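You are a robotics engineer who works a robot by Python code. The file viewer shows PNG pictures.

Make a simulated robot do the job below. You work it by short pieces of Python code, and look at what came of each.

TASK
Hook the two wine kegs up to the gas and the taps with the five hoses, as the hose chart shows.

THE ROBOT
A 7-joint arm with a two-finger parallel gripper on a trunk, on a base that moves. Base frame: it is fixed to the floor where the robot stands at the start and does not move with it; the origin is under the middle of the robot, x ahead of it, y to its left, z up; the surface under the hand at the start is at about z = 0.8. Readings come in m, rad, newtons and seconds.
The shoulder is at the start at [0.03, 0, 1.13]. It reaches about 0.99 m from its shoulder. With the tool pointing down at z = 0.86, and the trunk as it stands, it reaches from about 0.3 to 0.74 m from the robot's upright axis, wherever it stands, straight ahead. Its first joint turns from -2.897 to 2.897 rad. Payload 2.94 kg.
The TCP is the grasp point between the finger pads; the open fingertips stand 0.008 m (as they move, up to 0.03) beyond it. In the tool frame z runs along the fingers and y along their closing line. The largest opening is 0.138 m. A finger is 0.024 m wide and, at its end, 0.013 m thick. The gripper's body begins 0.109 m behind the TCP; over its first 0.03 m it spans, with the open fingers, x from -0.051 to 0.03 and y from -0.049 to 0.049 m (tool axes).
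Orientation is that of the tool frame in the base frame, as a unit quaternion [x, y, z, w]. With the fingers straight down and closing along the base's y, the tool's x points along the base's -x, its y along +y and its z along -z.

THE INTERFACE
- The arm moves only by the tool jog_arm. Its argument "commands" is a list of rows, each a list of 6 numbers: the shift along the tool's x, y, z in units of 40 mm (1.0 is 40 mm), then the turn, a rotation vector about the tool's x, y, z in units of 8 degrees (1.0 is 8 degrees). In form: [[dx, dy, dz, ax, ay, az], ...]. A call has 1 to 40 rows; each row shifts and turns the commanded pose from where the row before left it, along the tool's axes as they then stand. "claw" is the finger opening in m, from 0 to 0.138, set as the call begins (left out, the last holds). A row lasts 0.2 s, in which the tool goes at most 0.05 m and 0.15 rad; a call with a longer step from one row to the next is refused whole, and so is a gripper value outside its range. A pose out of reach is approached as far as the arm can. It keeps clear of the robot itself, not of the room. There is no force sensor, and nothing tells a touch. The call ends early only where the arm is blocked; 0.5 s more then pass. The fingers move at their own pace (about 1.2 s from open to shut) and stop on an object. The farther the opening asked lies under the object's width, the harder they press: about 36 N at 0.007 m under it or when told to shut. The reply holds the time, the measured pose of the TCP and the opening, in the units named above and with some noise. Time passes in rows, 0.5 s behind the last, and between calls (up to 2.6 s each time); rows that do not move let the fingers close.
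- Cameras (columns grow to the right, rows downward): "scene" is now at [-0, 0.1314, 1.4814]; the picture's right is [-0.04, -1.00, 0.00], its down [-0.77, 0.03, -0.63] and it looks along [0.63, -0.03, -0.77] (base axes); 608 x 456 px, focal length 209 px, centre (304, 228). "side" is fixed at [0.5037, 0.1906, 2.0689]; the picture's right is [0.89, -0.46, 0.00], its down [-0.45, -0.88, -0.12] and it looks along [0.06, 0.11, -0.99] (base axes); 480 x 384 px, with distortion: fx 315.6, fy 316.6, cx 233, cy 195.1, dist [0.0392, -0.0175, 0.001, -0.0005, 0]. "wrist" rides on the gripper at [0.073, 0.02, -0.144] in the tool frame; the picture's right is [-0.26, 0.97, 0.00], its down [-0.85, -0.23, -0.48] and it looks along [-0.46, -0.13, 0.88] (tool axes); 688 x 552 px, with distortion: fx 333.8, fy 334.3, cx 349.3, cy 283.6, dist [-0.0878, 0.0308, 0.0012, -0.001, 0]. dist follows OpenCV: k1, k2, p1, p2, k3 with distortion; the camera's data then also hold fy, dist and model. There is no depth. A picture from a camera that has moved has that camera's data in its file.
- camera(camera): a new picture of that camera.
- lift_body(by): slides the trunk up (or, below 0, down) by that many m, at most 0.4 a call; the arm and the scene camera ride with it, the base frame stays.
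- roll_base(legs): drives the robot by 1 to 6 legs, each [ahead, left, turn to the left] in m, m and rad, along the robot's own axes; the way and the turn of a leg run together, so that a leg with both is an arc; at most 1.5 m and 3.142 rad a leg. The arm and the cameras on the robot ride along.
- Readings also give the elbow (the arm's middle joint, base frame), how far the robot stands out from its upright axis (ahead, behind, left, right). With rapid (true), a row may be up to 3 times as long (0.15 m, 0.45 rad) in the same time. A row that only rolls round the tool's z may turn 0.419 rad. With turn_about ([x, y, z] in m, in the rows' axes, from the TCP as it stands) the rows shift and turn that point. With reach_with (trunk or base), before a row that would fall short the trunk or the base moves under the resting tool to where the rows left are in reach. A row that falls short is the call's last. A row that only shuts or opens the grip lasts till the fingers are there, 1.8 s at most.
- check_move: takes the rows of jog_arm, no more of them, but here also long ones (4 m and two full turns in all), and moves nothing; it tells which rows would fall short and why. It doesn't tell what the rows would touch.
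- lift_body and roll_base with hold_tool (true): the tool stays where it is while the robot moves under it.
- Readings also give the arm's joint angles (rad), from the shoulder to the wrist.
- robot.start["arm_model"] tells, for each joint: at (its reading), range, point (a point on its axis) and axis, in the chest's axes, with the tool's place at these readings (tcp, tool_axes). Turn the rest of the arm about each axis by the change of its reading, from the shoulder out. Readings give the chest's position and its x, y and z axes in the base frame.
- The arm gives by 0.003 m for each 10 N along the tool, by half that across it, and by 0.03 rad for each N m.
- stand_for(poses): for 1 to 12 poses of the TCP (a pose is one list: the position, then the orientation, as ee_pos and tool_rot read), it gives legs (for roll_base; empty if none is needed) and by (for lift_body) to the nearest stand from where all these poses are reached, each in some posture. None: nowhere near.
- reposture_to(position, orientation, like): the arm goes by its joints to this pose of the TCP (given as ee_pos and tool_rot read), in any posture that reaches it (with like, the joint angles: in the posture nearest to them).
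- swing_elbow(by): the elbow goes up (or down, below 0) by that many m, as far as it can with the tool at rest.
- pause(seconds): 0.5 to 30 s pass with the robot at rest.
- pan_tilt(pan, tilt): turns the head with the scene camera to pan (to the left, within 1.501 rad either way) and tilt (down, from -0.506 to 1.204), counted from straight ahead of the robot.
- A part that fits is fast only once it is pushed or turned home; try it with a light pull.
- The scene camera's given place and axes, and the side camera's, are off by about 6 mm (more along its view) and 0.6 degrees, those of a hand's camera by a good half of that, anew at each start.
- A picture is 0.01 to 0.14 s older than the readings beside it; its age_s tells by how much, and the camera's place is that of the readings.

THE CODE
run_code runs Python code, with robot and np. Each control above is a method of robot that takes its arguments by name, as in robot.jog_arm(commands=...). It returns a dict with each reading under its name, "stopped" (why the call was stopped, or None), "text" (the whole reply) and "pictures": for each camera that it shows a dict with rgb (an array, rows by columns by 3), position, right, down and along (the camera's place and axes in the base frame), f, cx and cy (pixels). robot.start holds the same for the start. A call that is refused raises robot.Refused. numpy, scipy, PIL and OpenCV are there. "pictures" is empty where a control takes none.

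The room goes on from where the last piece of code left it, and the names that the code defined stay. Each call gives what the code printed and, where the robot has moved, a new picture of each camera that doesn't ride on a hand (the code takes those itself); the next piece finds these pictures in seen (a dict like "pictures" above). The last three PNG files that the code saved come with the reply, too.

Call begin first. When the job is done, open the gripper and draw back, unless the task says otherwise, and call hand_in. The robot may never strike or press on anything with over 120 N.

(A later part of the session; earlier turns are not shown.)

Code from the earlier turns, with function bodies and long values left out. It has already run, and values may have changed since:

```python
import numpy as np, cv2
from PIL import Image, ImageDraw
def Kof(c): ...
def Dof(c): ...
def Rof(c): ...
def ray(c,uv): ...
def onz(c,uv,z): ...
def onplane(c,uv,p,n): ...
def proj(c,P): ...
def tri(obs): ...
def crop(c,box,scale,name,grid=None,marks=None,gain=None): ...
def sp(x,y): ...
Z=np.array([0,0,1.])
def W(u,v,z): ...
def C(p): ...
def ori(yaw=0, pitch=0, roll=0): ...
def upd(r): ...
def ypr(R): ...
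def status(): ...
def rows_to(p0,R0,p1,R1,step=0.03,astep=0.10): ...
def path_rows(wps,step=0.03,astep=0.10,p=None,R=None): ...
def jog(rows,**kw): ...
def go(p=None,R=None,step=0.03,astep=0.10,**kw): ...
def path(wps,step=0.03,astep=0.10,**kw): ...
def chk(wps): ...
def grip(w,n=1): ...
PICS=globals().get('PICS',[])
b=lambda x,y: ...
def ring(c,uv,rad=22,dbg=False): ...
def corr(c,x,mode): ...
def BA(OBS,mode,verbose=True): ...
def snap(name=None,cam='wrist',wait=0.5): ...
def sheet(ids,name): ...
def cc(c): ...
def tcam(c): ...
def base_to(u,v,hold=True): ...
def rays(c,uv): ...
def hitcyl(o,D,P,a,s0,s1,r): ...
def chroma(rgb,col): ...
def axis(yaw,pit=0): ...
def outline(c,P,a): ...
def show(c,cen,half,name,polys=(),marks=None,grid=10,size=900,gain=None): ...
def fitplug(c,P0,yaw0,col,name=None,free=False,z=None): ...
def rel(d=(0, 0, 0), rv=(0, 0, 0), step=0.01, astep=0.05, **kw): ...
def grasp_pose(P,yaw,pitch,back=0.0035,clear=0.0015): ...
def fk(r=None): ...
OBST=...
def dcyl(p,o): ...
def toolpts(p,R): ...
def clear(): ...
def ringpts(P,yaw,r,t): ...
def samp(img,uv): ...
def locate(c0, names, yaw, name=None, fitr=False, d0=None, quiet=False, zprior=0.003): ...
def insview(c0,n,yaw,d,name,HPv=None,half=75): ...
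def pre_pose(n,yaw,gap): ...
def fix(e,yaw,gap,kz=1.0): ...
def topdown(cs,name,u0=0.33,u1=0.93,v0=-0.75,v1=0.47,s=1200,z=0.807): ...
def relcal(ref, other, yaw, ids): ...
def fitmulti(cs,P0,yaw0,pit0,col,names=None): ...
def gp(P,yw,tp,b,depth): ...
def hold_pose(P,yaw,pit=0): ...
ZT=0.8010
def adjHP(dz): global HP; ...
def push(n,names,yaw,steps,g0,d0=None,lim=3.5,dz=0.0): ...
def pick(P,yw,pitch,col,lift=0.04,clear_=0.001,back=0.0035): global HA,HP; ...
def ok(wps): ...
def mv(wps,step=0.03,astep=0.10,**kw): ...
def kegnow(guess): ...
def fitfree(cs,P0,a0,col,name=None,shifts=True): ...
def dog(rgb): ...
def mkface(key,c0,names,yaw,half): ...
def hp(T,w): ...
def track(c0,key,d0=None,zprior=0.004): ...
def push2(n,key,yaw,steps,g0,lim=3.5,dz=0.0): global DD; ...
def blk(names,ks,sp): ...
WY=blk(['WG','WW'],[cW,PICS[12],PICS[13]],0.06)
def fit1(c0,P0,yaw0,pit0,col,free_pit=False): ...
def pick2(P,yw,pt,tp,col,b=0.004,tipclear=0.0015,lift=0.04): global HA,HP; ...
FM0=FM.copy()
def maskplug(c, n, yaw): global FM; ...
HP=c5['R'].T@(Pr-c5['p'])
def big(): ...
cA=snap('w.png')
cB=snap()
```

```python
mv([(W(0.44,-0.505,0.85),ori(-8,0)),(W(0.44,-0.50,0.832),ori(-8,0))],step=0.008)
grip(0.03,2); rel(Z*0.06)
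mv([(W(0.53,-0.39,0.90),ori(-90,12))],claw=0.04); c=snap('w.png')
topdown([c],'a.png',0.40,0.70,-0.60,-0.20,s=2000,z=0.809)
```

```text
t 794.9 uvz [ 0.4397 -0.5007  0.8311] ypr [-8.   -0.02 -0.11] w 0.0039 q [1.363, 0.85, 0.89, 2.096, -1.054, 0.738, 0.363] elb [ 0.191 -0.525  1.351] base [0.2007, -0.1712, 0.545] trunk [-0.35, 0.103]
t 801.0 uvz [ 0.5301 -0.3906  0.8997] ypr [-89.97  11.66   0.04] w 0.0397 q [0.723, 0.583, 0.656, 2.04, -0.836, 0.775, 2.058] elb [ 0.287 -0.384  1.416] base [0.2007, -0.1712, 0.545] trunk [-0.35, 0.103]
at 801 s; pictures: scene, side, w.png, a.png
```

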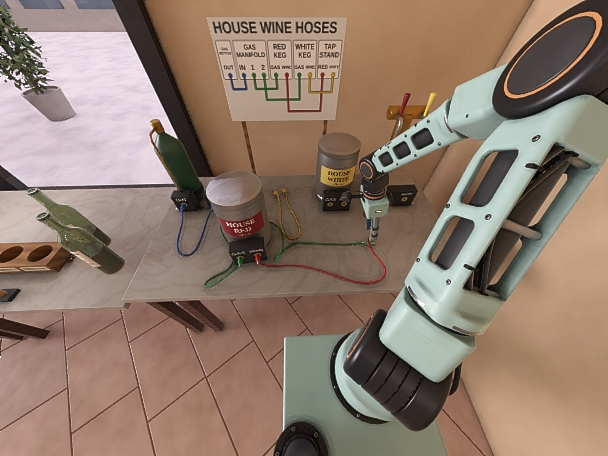

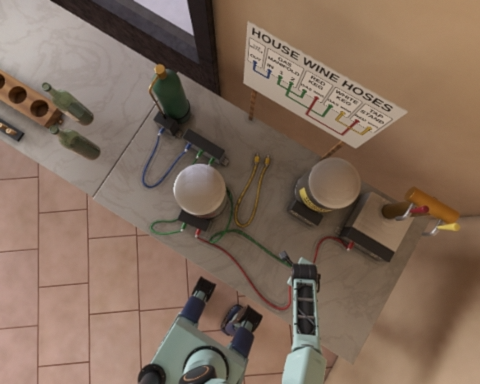

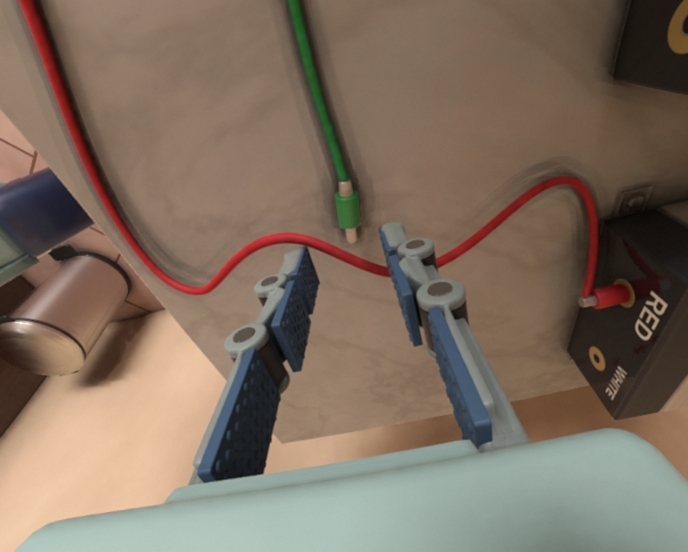

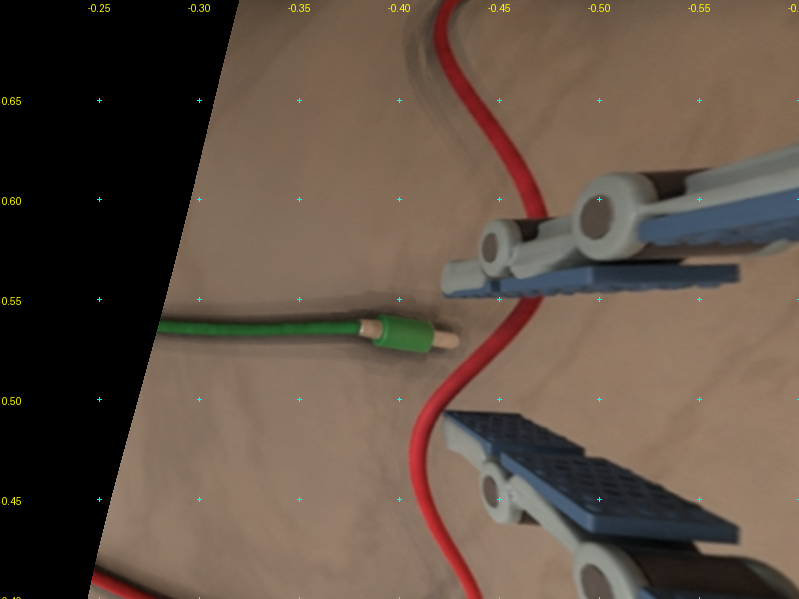

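```python
cA=PICS[-1]
mv([(W(0.52,-0.40,0.885),ori(-10,25))],claw=0.07); cB=snap('w.png')
Pg,yg,pg_=fitmulti([cA,cB],W(0.533,-0.401,0.809),-98,0,'g','a.png')
```

```text
t 804.9 uvz [ 0.5191 -0.3989  0.8853] ypr [-9.83 25.17 -0.08] w 0.0697 q [0.991, 0.483, 0.653, 2.393, -2.014, 0.178, 1.686] elb [ 0.23  -0.399  1.438] base [0.2007, -0.1712, 0.545] trunk [-0.35, 0.103]
plug [ 0.5326 -0.4006  0.8068] yaw -101.9 pit 6.8 loss 95.8
at 805 s; pictures: scene, side, w.png, a.png
```

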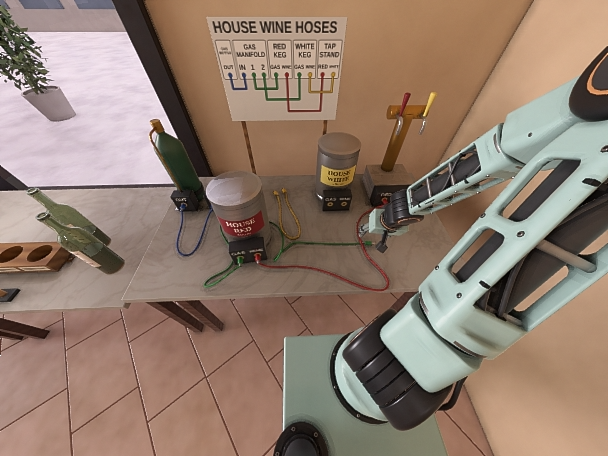

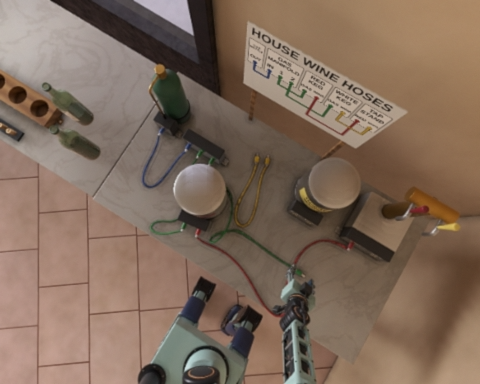

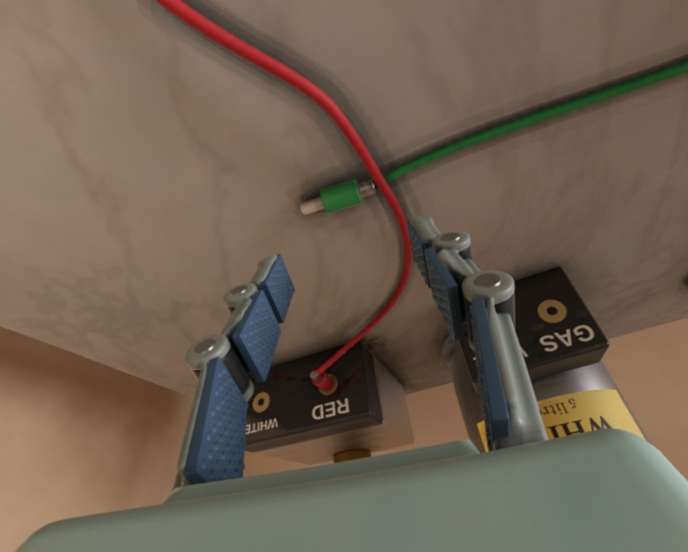

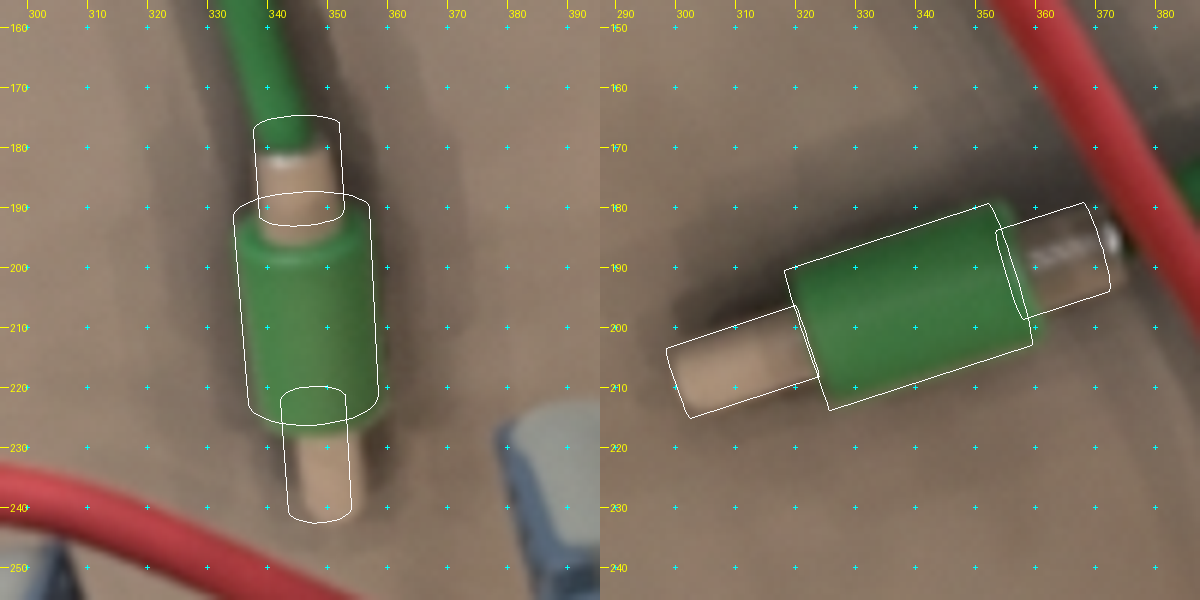

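```python
mv([(W(0.53,-0.36,0.93),ori(-50,15)),(W(0.537,-0.315,0.875),ori(-92,15))],claw=0.03); c=snap('w.png',wait=1.0)
topdown([c],'a.png',0.42,0.66,-0.50,-0.15,s=2400,z=0.805)
```

```text
t 809.0 uvz [ 0.5384 -0.3159  0.8761] ypr [-91.99  15.1   -0.16] w 0.0295 q [0.347, 0.599, 0.445, 2.033, -0.794, 0.747, 2.269] elb [ 0.328 -0.316  1.41 ] base [0.2007, -0.1712, 0.545] trunk [-0.35, 0.103]
at 810 s; pictures: scene, side, w.png, a.png
```

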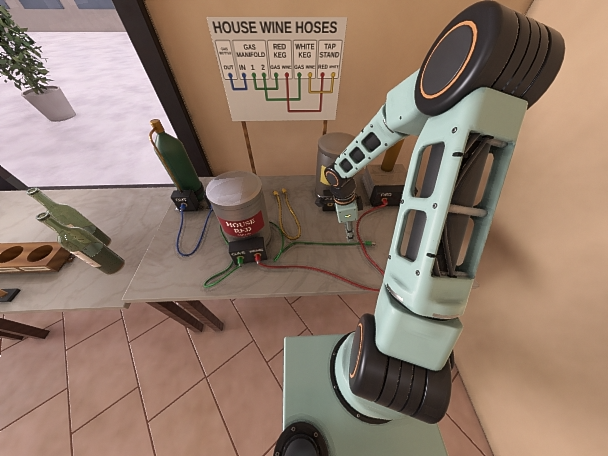

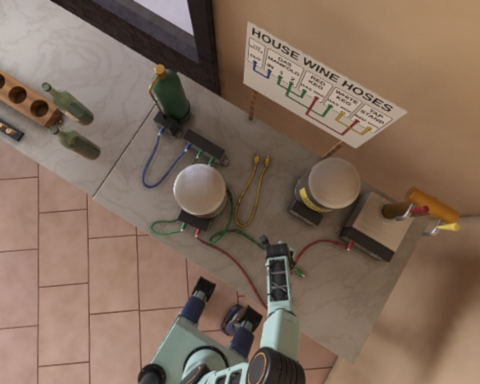

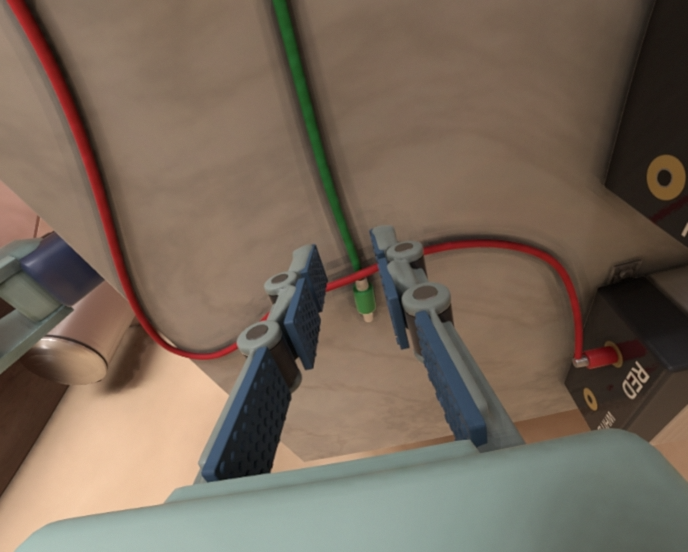

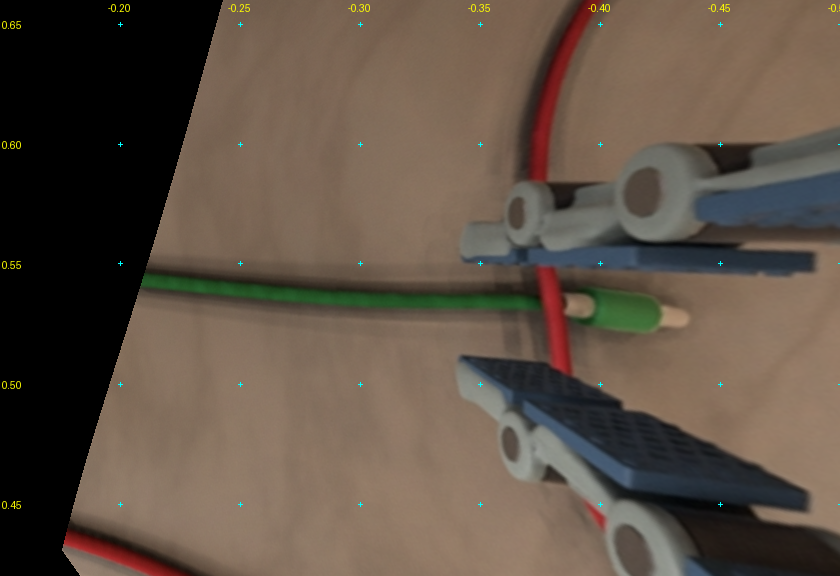

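```python
c0=PICS[-1]; c=snap('w.png',wait=2.0)
d=np.abs(c['rgb'].astype(int)-c0['rgb'].astype(int)).max(2)
print((d>40).sum()); Image.fromarray(np.clip(d*4,0,255).astype(np.uint8)).save('a.png')
```

```text
0
at 812 s; pictures: scene, side, w.png, a.png
```

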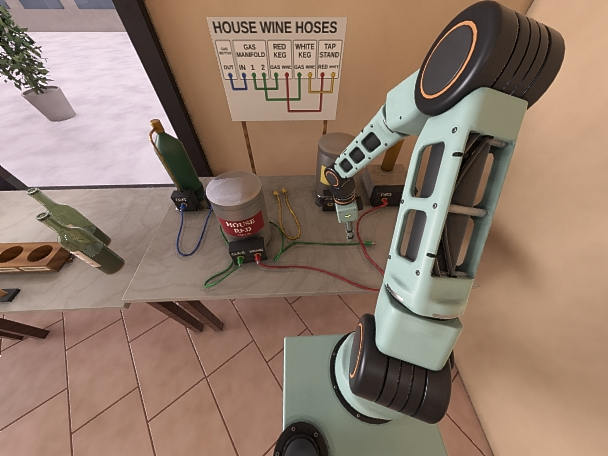

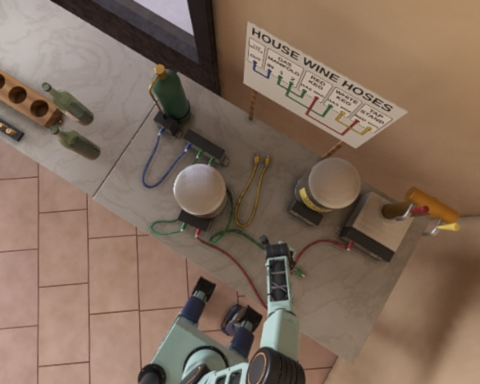

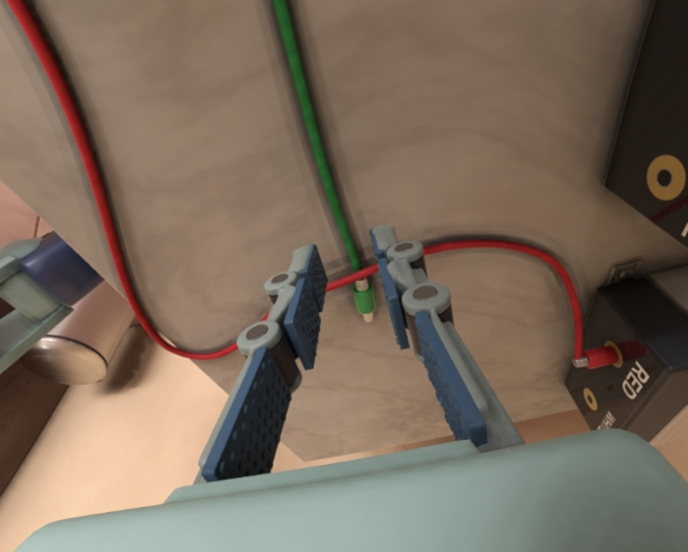

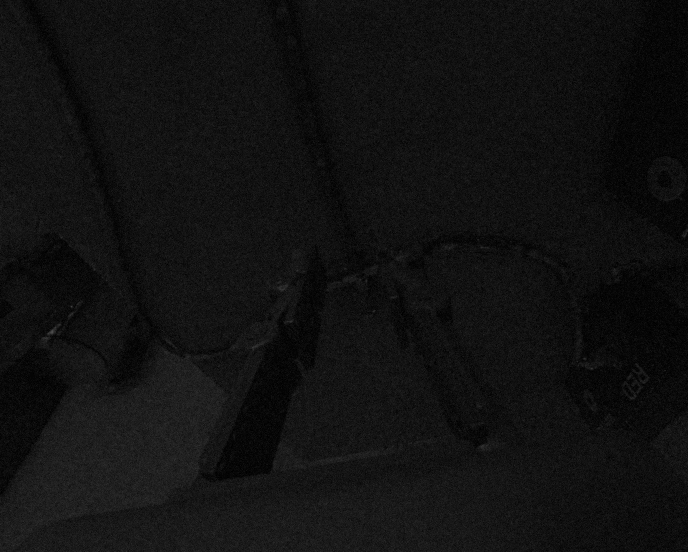

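```python
R=ori(-92,8); tip=W(0.535,-0.340,ZT+0.001+0.012*np.sin(np.radians(8)))
go(tip-R[:,2]*0.028,R,step=0.01); status(); grip(0.0,2); status()
rel(Z*0.02,step=0.01)
R2=ori(-92,-35); mv([(W(0.535,-0.335,0.875)-R2[:,2]*0.028,R2)],step=0.01,astep=0.07); c=snap('w.png'); big()
```

```text
t 813.4 uvz [ 0.5339 -0.3352  0.832 ] ypr [-92.07   7.91   0.08] w 0.0295 q [0.482, 0.695, 0.456, 2.044, -0.81, 0.599, 2.18] elb [ 0.34  -0.357  1.387] base [0.2007, -0.1712, 0.545] trunk [-0.35, 0.103]
t 814.5 uvz [ 0.5349 -0.3352  0.83  ] ypr [-92.07   7.91   0.08] w 0.0032 q [0.482, 0.693, 0.457, 2.044, -0.808, 0.599, 2.18] elb [ 0.34  -0.357  1.387] base [0.2007, -0.1712, 0.545] trunk [-0.35, 0.103]
t 818.4 uvz [ 0.534  -0.3516  0.8981] ypr [-91.92 -35.34   0.17] w 0.0032 q [1.234, 0.99, 0.967, 1.812, -0.251, 0.939, 1.328] elb [ 0.236 -0.536  1.312] base [0.2007, -0.1712, 0.545] trunk [-0.35, 0.103]
at 819 s; pictures: scene, side, w.png, sc.png, s.png
```

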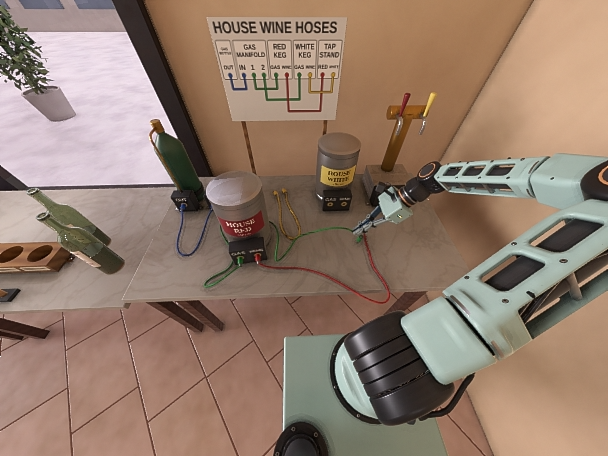

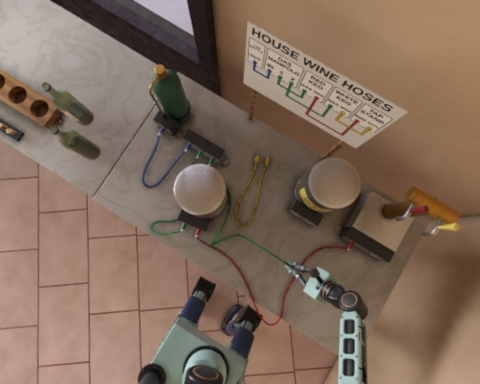

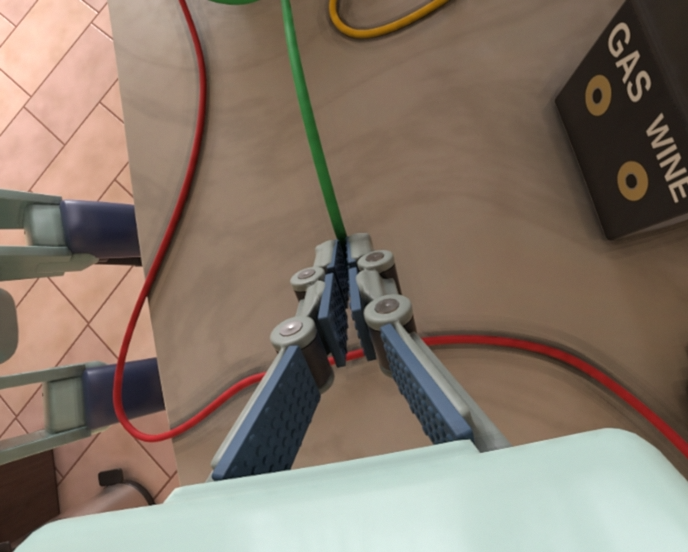

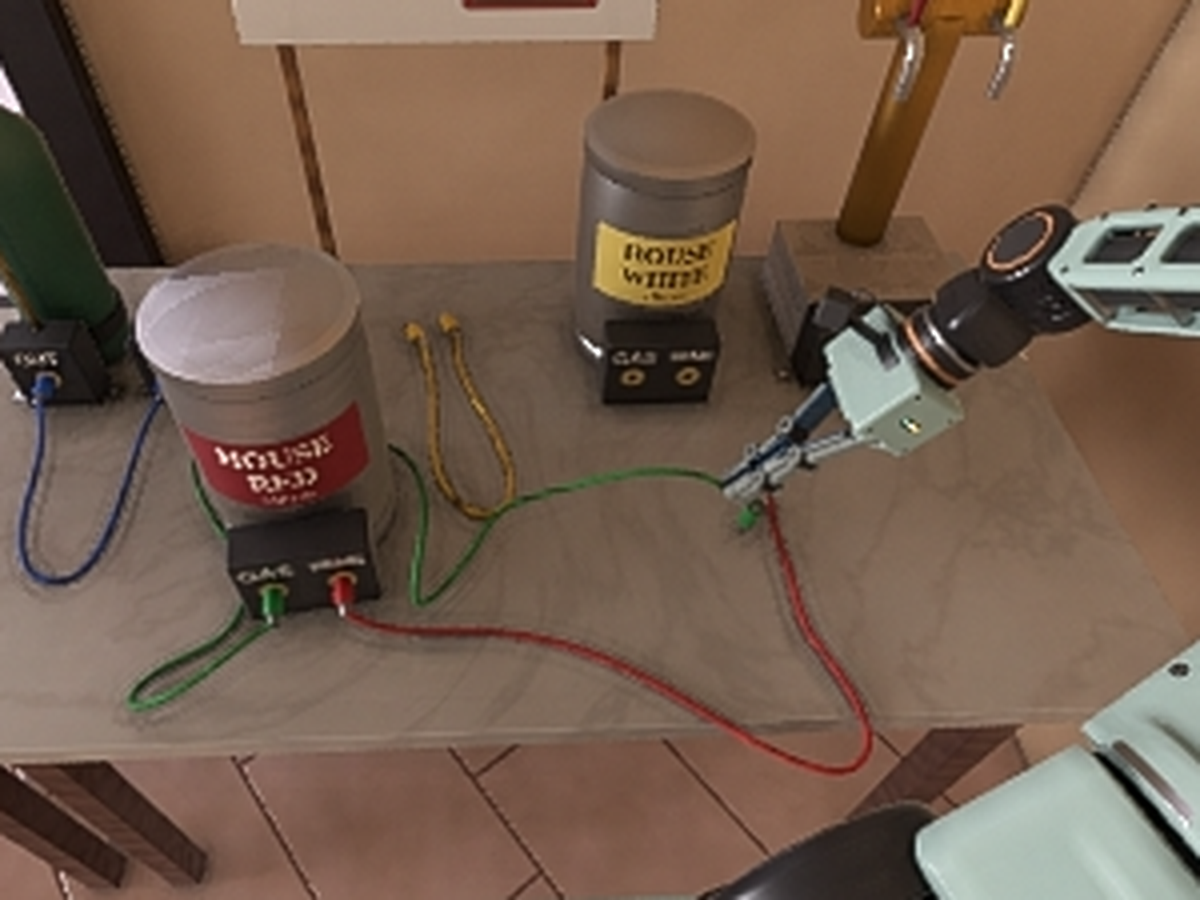

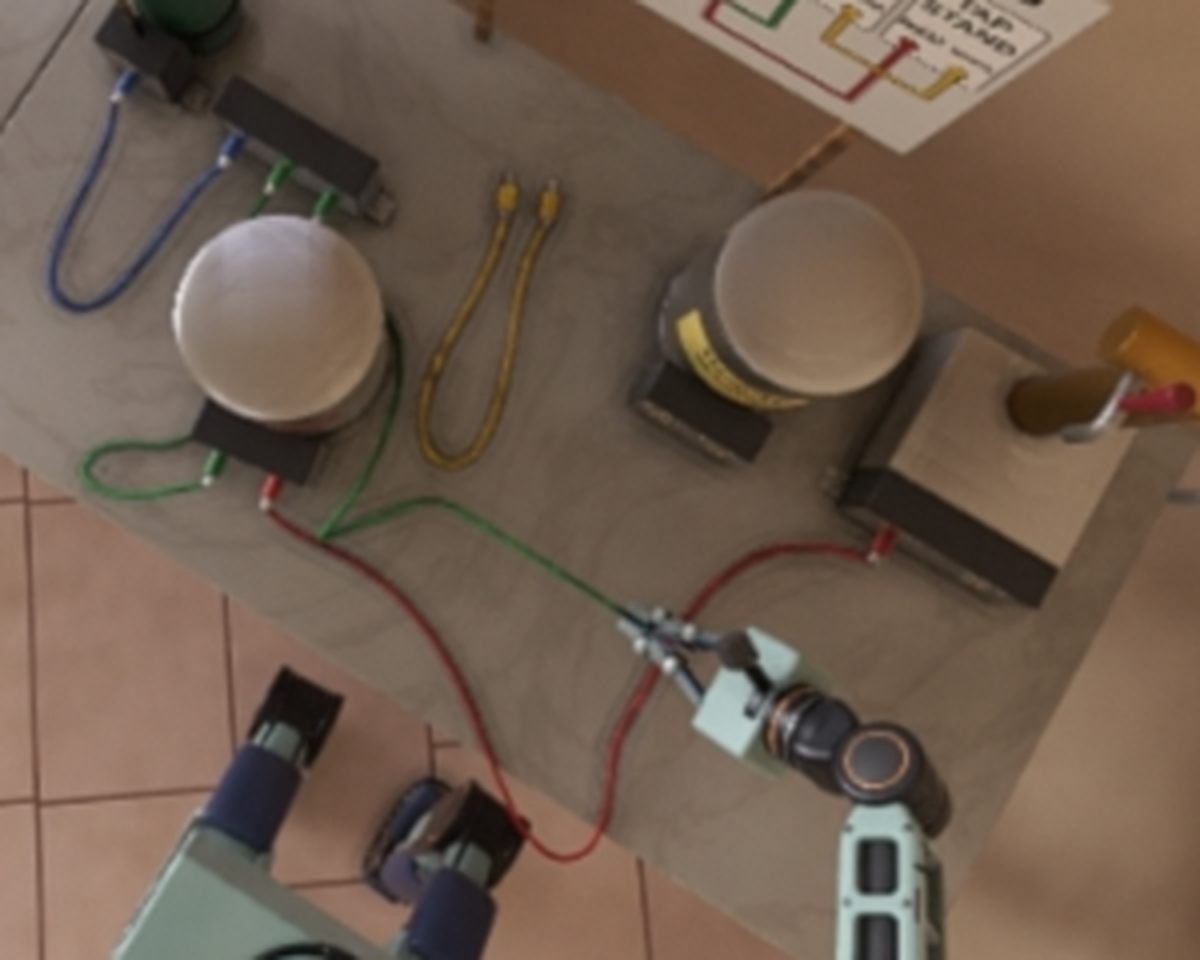

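```python
def tp_(u,v,z,R): return (W(u,v,z)-R[:,2]*0.028,R)
mv([tp_(0.58,-0.30,0.885,ori(-75,-15)),tp_(0.62,-0.28,0.865,ori(-60,0))],step=0.012)
mv([tp_(0.618,-0.276,0.845,ori(-60,3)),tp_(0.602,-0.248,0.818,ori(-60,6)),tp_(0.592,-0.231,0.806,ori(-60,8)),tp_(0.596,-0.238,0.8045,ori(-60,8))],step=0.006)
grip(0.03,2); rel(Z*0.05); rel(axis(-60)*0.04); cA=snap('w.png',wait=1.0); status()
topdown([cA],'a.png',0.48,0.76,-0.45,-0.08,s=2400,z=0.809)
```

```text
t 821.9 uvz [ 0.6221 -0.2789  0.8931] ypr [-59.78   0.44   0.11] w 0.0033 q [0.6, 0.806, 0.78, 1.735, -0.714, 0.901, 1.52] elb [ 0.35  -0.389  1.362] base [0.2007, -0.1712, 0.545] trunk [-0.35, 0.103]
  clear whitekeg forearm 0.111 wrist 0.086 hand 0.062
t 826.2 uvz [ 0.5936 -0.2344  0.832 ] ypr [-60.24   7.74  -0.18] w 0.0033 q [0.372, 0.806, 0.618, 1.899, -0.935, 0.71, 1.892] elb [ 0.377 -0.338  1.358] base [0.2007, -0.1712, 0.545] trunk [-0.35, 0.103]
t 831.1 uvz [ 0.6111 -0.2695  0.8815] ypr [-60.36   7.65  -0.31] w 0.03 q [0.485, 0.747, 0.689, 1.836, -0.834, 0.812, 1.714] elb [ 0.355 -0.356  1.378] base [0.2007, -0.1712, 0.545] trunk [-0.35, 0.103]
at 831 s; pictures: scene, side, w.png, a.png
```

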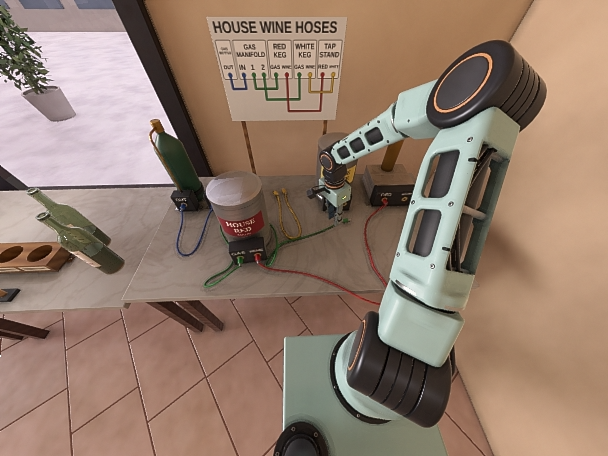

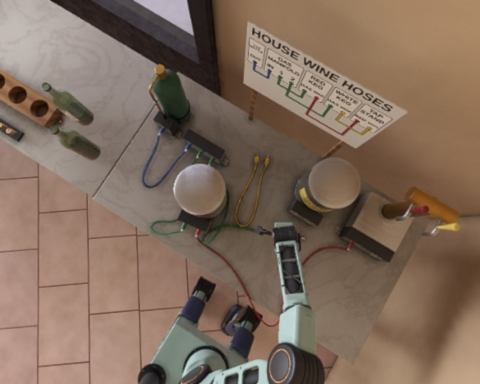

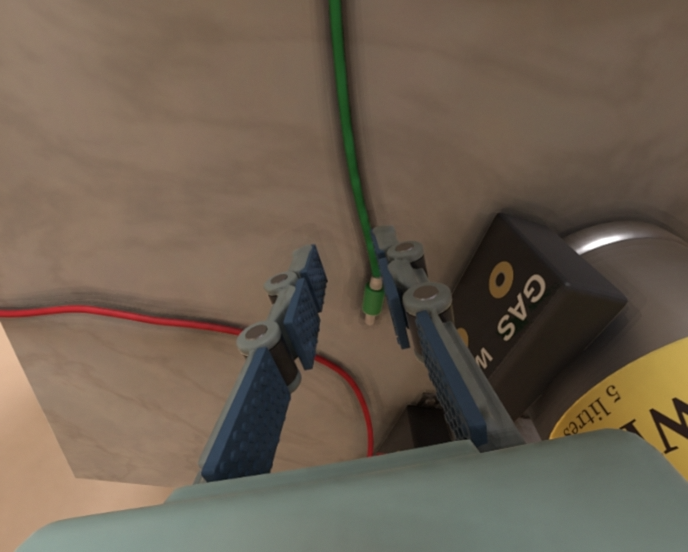

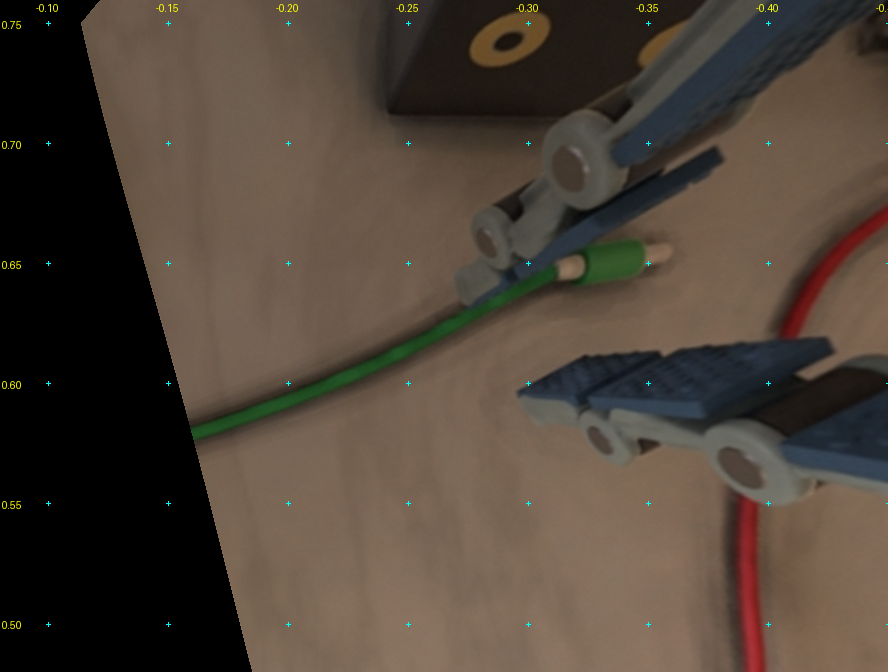

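```python
mv([(W(0.635,-0.325,0.885),ori(0,25))],claw=0.06); cB=snap('w.png',wait=1.0)
Pg,yg,pg_=fitmulti([cA,cB],W(0.651,-0.335,0.809),-80,0,'g','a.png')
print(fit1(cB,np.r_[Pg[:2],0.809],yg,0,'g',free_pit=True))
R=ori(yg,14); tp=toolpts(Pg-R[:,2]*0.02,R); print(dcyl(tp,OBST['whitekeg']).min())
```

```text
t 833.6 uvz [ 0.636  -0.3248  0.8846] ypr [ 0.49 25.05  0.07] w 0.0598 q [0.768, 0.681, 0.724, 2.08, -1.382, 0.318, 1.019] elb [ 0.302 -0.406  1.394] base [0.2007, -0.1712, 0.545] trunk [-0.35, 0.103]
plug [ 0.6507 -0.3308  0.8095] yaw -80.0 pit -4.2 loss 43.0
plug [ 0.6511 -0.3312  0.809 ] yaw -82.4 pit -0.4 loss 4.7 in tool [ 0.0185 -0.0066  0.0748]
(array([0.7278, 0.0629, 0.809 ]), np.float64(-82.44155700441495), np.float64(-0.4380586180559096))
0.05369916367225677
at 835 s; pictures: scene, side, w.png, a.png
```

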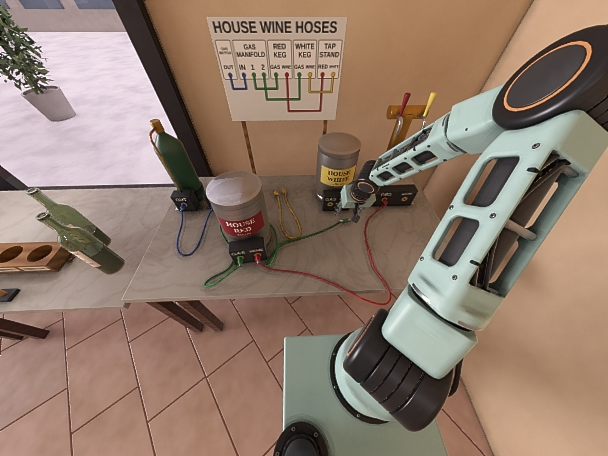

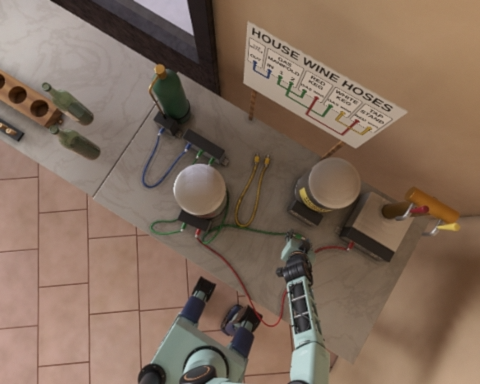

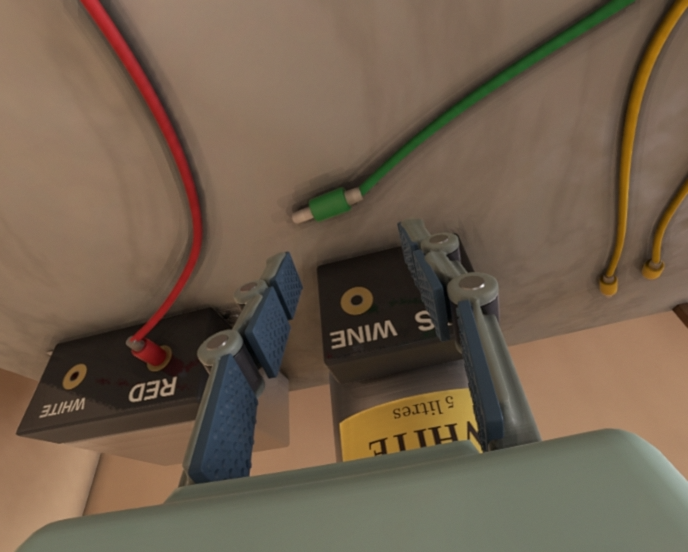

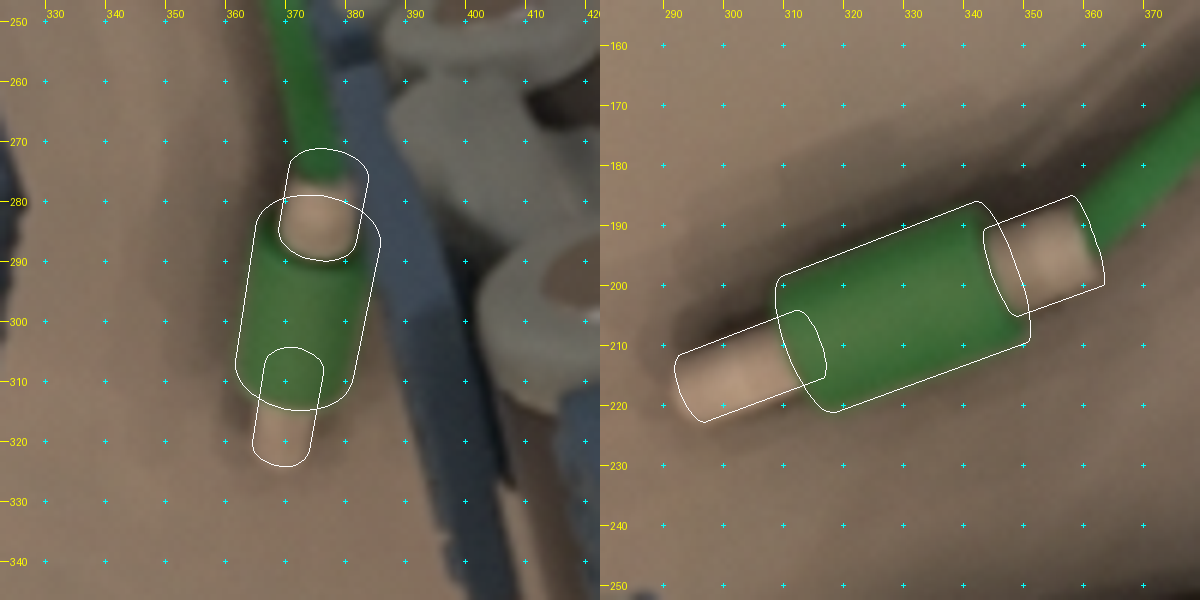

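```python
mv([(W(0.635,-0.325,0.89),ori(-45,15))],claw=0.028)
ch=pick2(W(0.651,-0.331,0.809),-82,0,13,'g',b=0.004,tipclear=0.001); print(HP)
```

```text
t 836.9 uvz [ 0.6344 -0.3249  0.8909] ypr [-45.15  14.96  -0.35] w 0.0281 q [0.557, 0.721, 0.675, 1.868, -1.007, 0.731, 1.513] elb [ 0.34  -0.372  1.384] base [0.2007, -0.1712, 0.545] trunk [-0.35, 0.103]
  clear whitekeg forearm 0.132 wrist 0.105 hand 0.067
t 838.7 uvz [ 0.6501 -0.3214  0.8614] ypr [-81.9   13.16   0.31] w 0.0281 q [0.389, 0.84, 0.539, 1.66, -0.855, 0.874, 2.016] elb [ 0.381 -0.347  1.349] base [0.2007, -0.1712, 0.545] trunk [-0.35, 0.103]
  clear whitekeg forearm 0.075 wrist 0.062 hand 0.054
plug [ 0.652  -0.3318  0.809 ] yaw -78.8 pit 0.0 loss 17.8 in tool [0.0017 0.0001 0.0534]
t 840.9 uvz [ 0.6514 -0.3244  0.832 ] ypr [-78.74  13.16  -0.05] w 0.0281 q [0.391, 0.897, 0.534, 1.658, -0.916, 0.836, 2.005] elb [ 0.389 -0.348  1.33 ] base [0.2007, -0.1712, 0.545] trunk [-0.35, 0.103]
target z 0.831981774466113
plug [ 0.6526 -0.3323  0.809 ] yaw -79.3 pit 0.0 loss 19.1 in tool [-0.0026 -0.0003  0.0242]
t 841.8 uvz [ 0.6514 -0.3244  0.832 ] ypr [-78.74  13.16  -0.05] w 0.0159 q [0.391, 0.897, 0.534, 1.658, -0.916, 0.836, 2.005] elb [ 0.389 -0.348  1.33 ] base [0.2007, -0.1712, 0.545] trunk [-0.35, 0.103]
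z readings [0.832  0.832  0.8336 0.8313] HA [-0.9737  0.      0.2277]
HP [-0.0027  0.0003  0.0245]
[-0.0027  0.0003  0.0245]
at 844 s; pictures: scene, side, a.png, b.png
```

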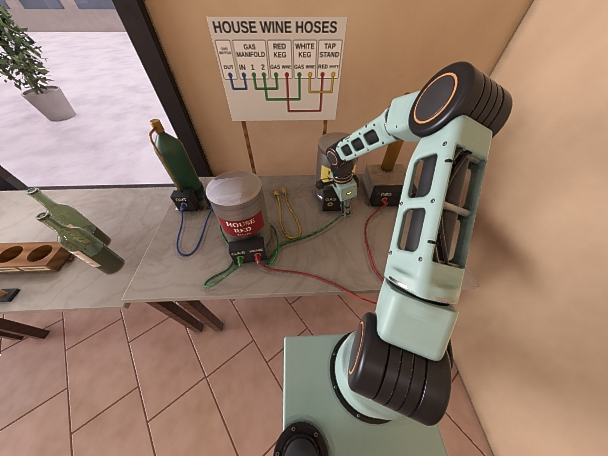

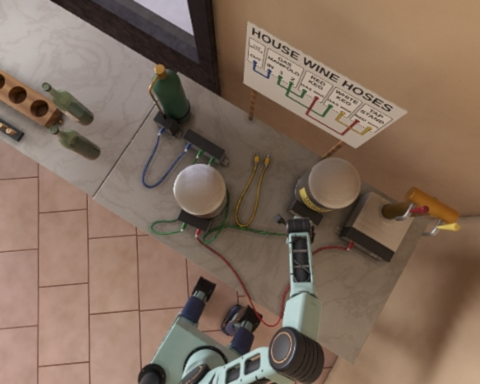

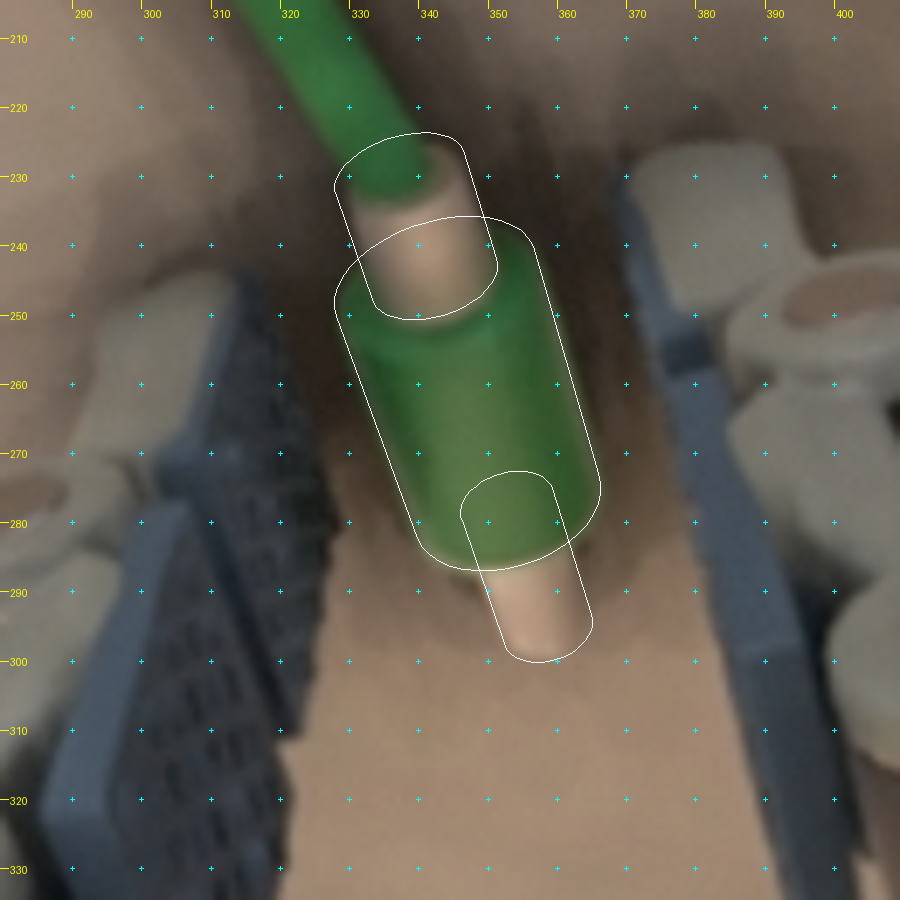

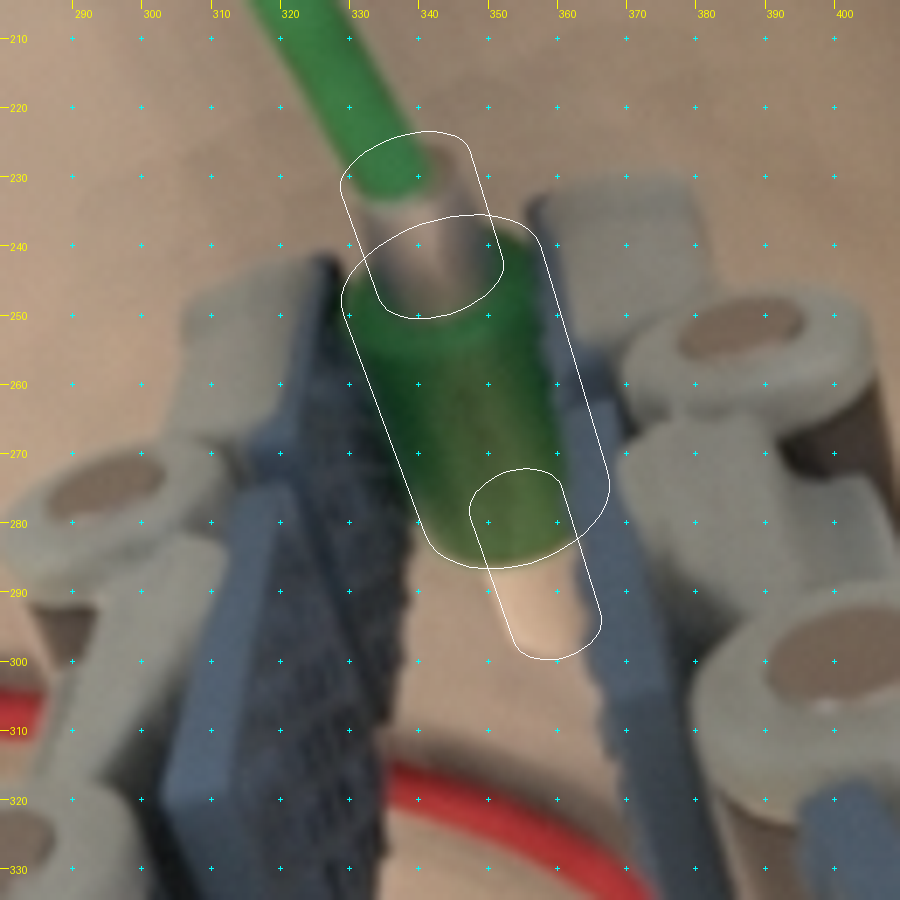

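```python
FM=FM0.copy()
p,R=pre_pose('WG',WY,0.014)
mv([(W(0.635,-0.29,0.88),ori(-30,13)),(p-axis(WY)*0.02+Z*0.005,R),(p,R)],step=0.012)
c=snap('w.png'); DD,s=track(c,'white'); print(C(DD)*1e3,s); e=insview(c,'WG',WY,DD,'b.png')
```

```text
t 847.7 uvz [ 0.6671 -0.2719  0.8717] ypr [-1.05 12.96  0.36] w 0.0159 q [0.665, 0.89, 0.874, 1.794, -1.066, 0.717, 0.763] elb [ 0.357 -0.413  1.34 ] base [0.2007, -0.1712, 0.545] trunk [-0.35, 0.103]
  clear whitekeg forearm 0.107 wrist 0.082 hand 0.062
[ 0.2112  0.0022 -0.6933] 0.9914488643156745
socket - tip (ahead,left,up) mm [14.32  0.37 -2.32] plug yaw -1.05 pitch -0.09
at 848 s; pictures: scene, side, w.png, b.png
```

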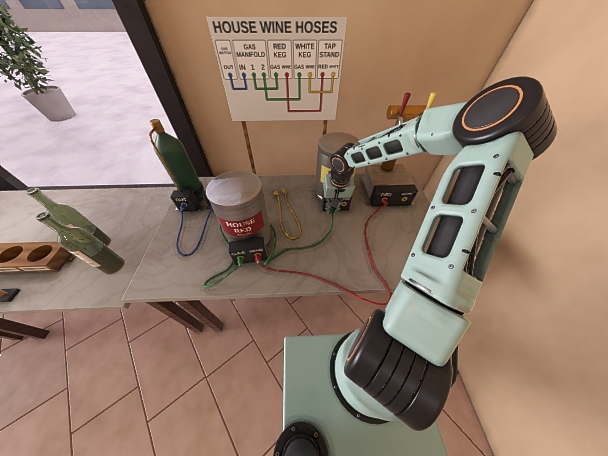

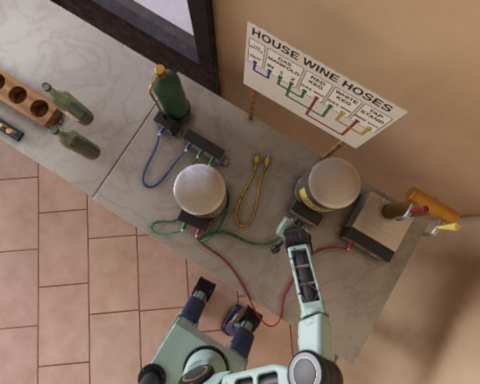

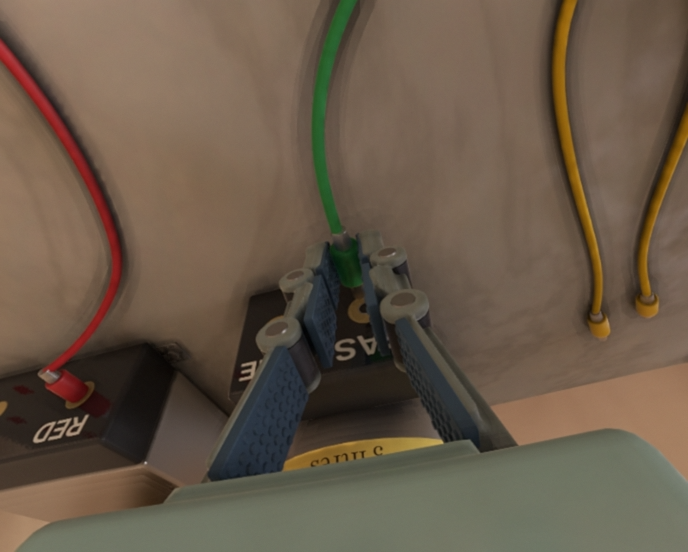

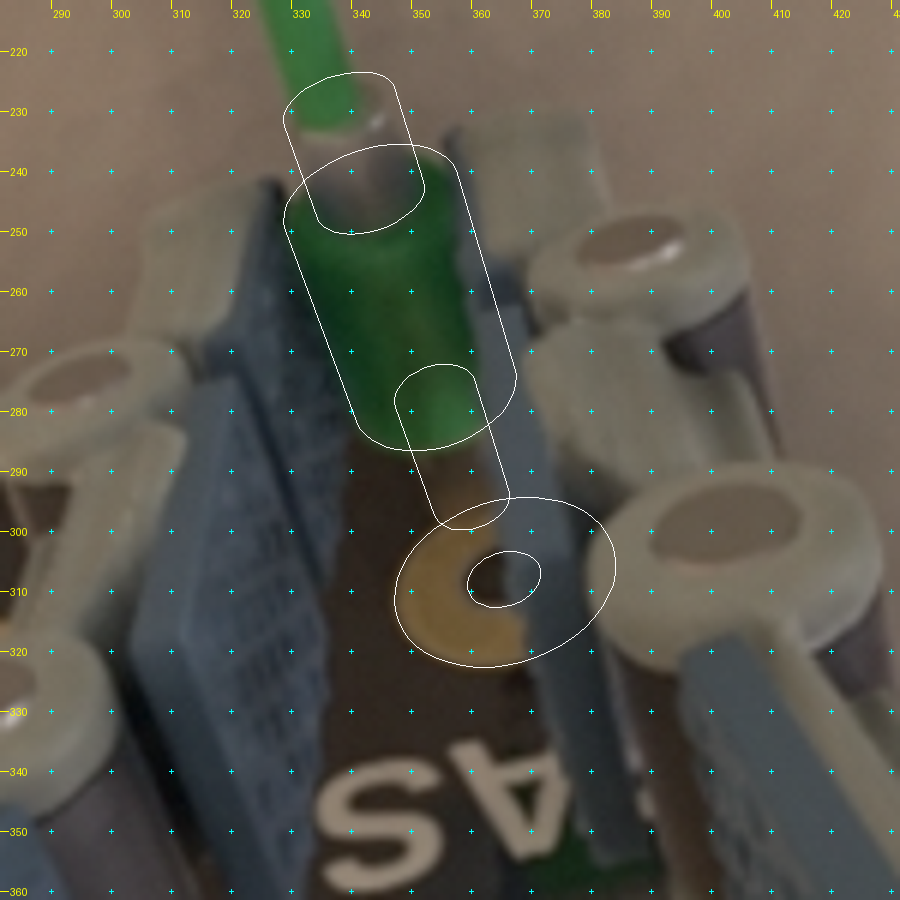

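```python
fix(e+np.array([0,0,-0.0012]),WY,0.003); c=snap(); DD,s=track(c,'white',DD); e=insview(c,'WG',WY,DD,'a.png')
if abs(e[1])>0.0007 or abs(e[2]-0.0012)>0.0009:
    fix(e+np.array([0,0,-0.0012]),WY,0.003); c=snap(); DD,s=track(c,'white',DD); e=insview(c,'WG',WY,DD,'a.png')
c,e,cmd=push2('WG','white',WY,[3,3,3,3],e[0]*1e3,lim=2.8)
```

```text
socket - tip (ahead,left,up) mm [ 2.69 -0.37  0.52] plug yaw -1.04 pitch -0.20
cmd -0.3 [ 0.6811 -0.2726  0.868 ] [-1.05 12.96  0.36] d [ 0.2 -0.9 -1.4] 0.99 socket - tip (ahead,left,up) mm [-0.16  0.    0.76] plug yaw -1.04 pitch -0.20
cmd -3.3 [ 0.6827 -0.271   0.8691] [-1.05 13.07  0.33] d [-0.1  0.4 -0.6] 0.99 socket - tip (ahead,left,up) mm [-2.02 -0.27  0.38] plug yaw -1.05 pitch -0.09
cmd -6.3 [ 0.686  -0.2714  0.8708] [-1.05 12.96  0.36] d [ 0.6 -0.   0.6] 0.99 socket - tip (ahead,left,up) mm [-4.56 -0.38 -0.08] plug yaw -1.04 pitch -0.20
cmd -9.3 [ 0.6895 -0.2722  0.8697] [-1.05 12.96  0.36] d [ 0.9 -0.7 -0.3] 0.99 socket - tip (ahead,left,up) mm [-7.77 -0.31  0.14] plug yaw -1.04 pitch -0.20
at 854 s; pictures: scene, side, a.png, b.png
```

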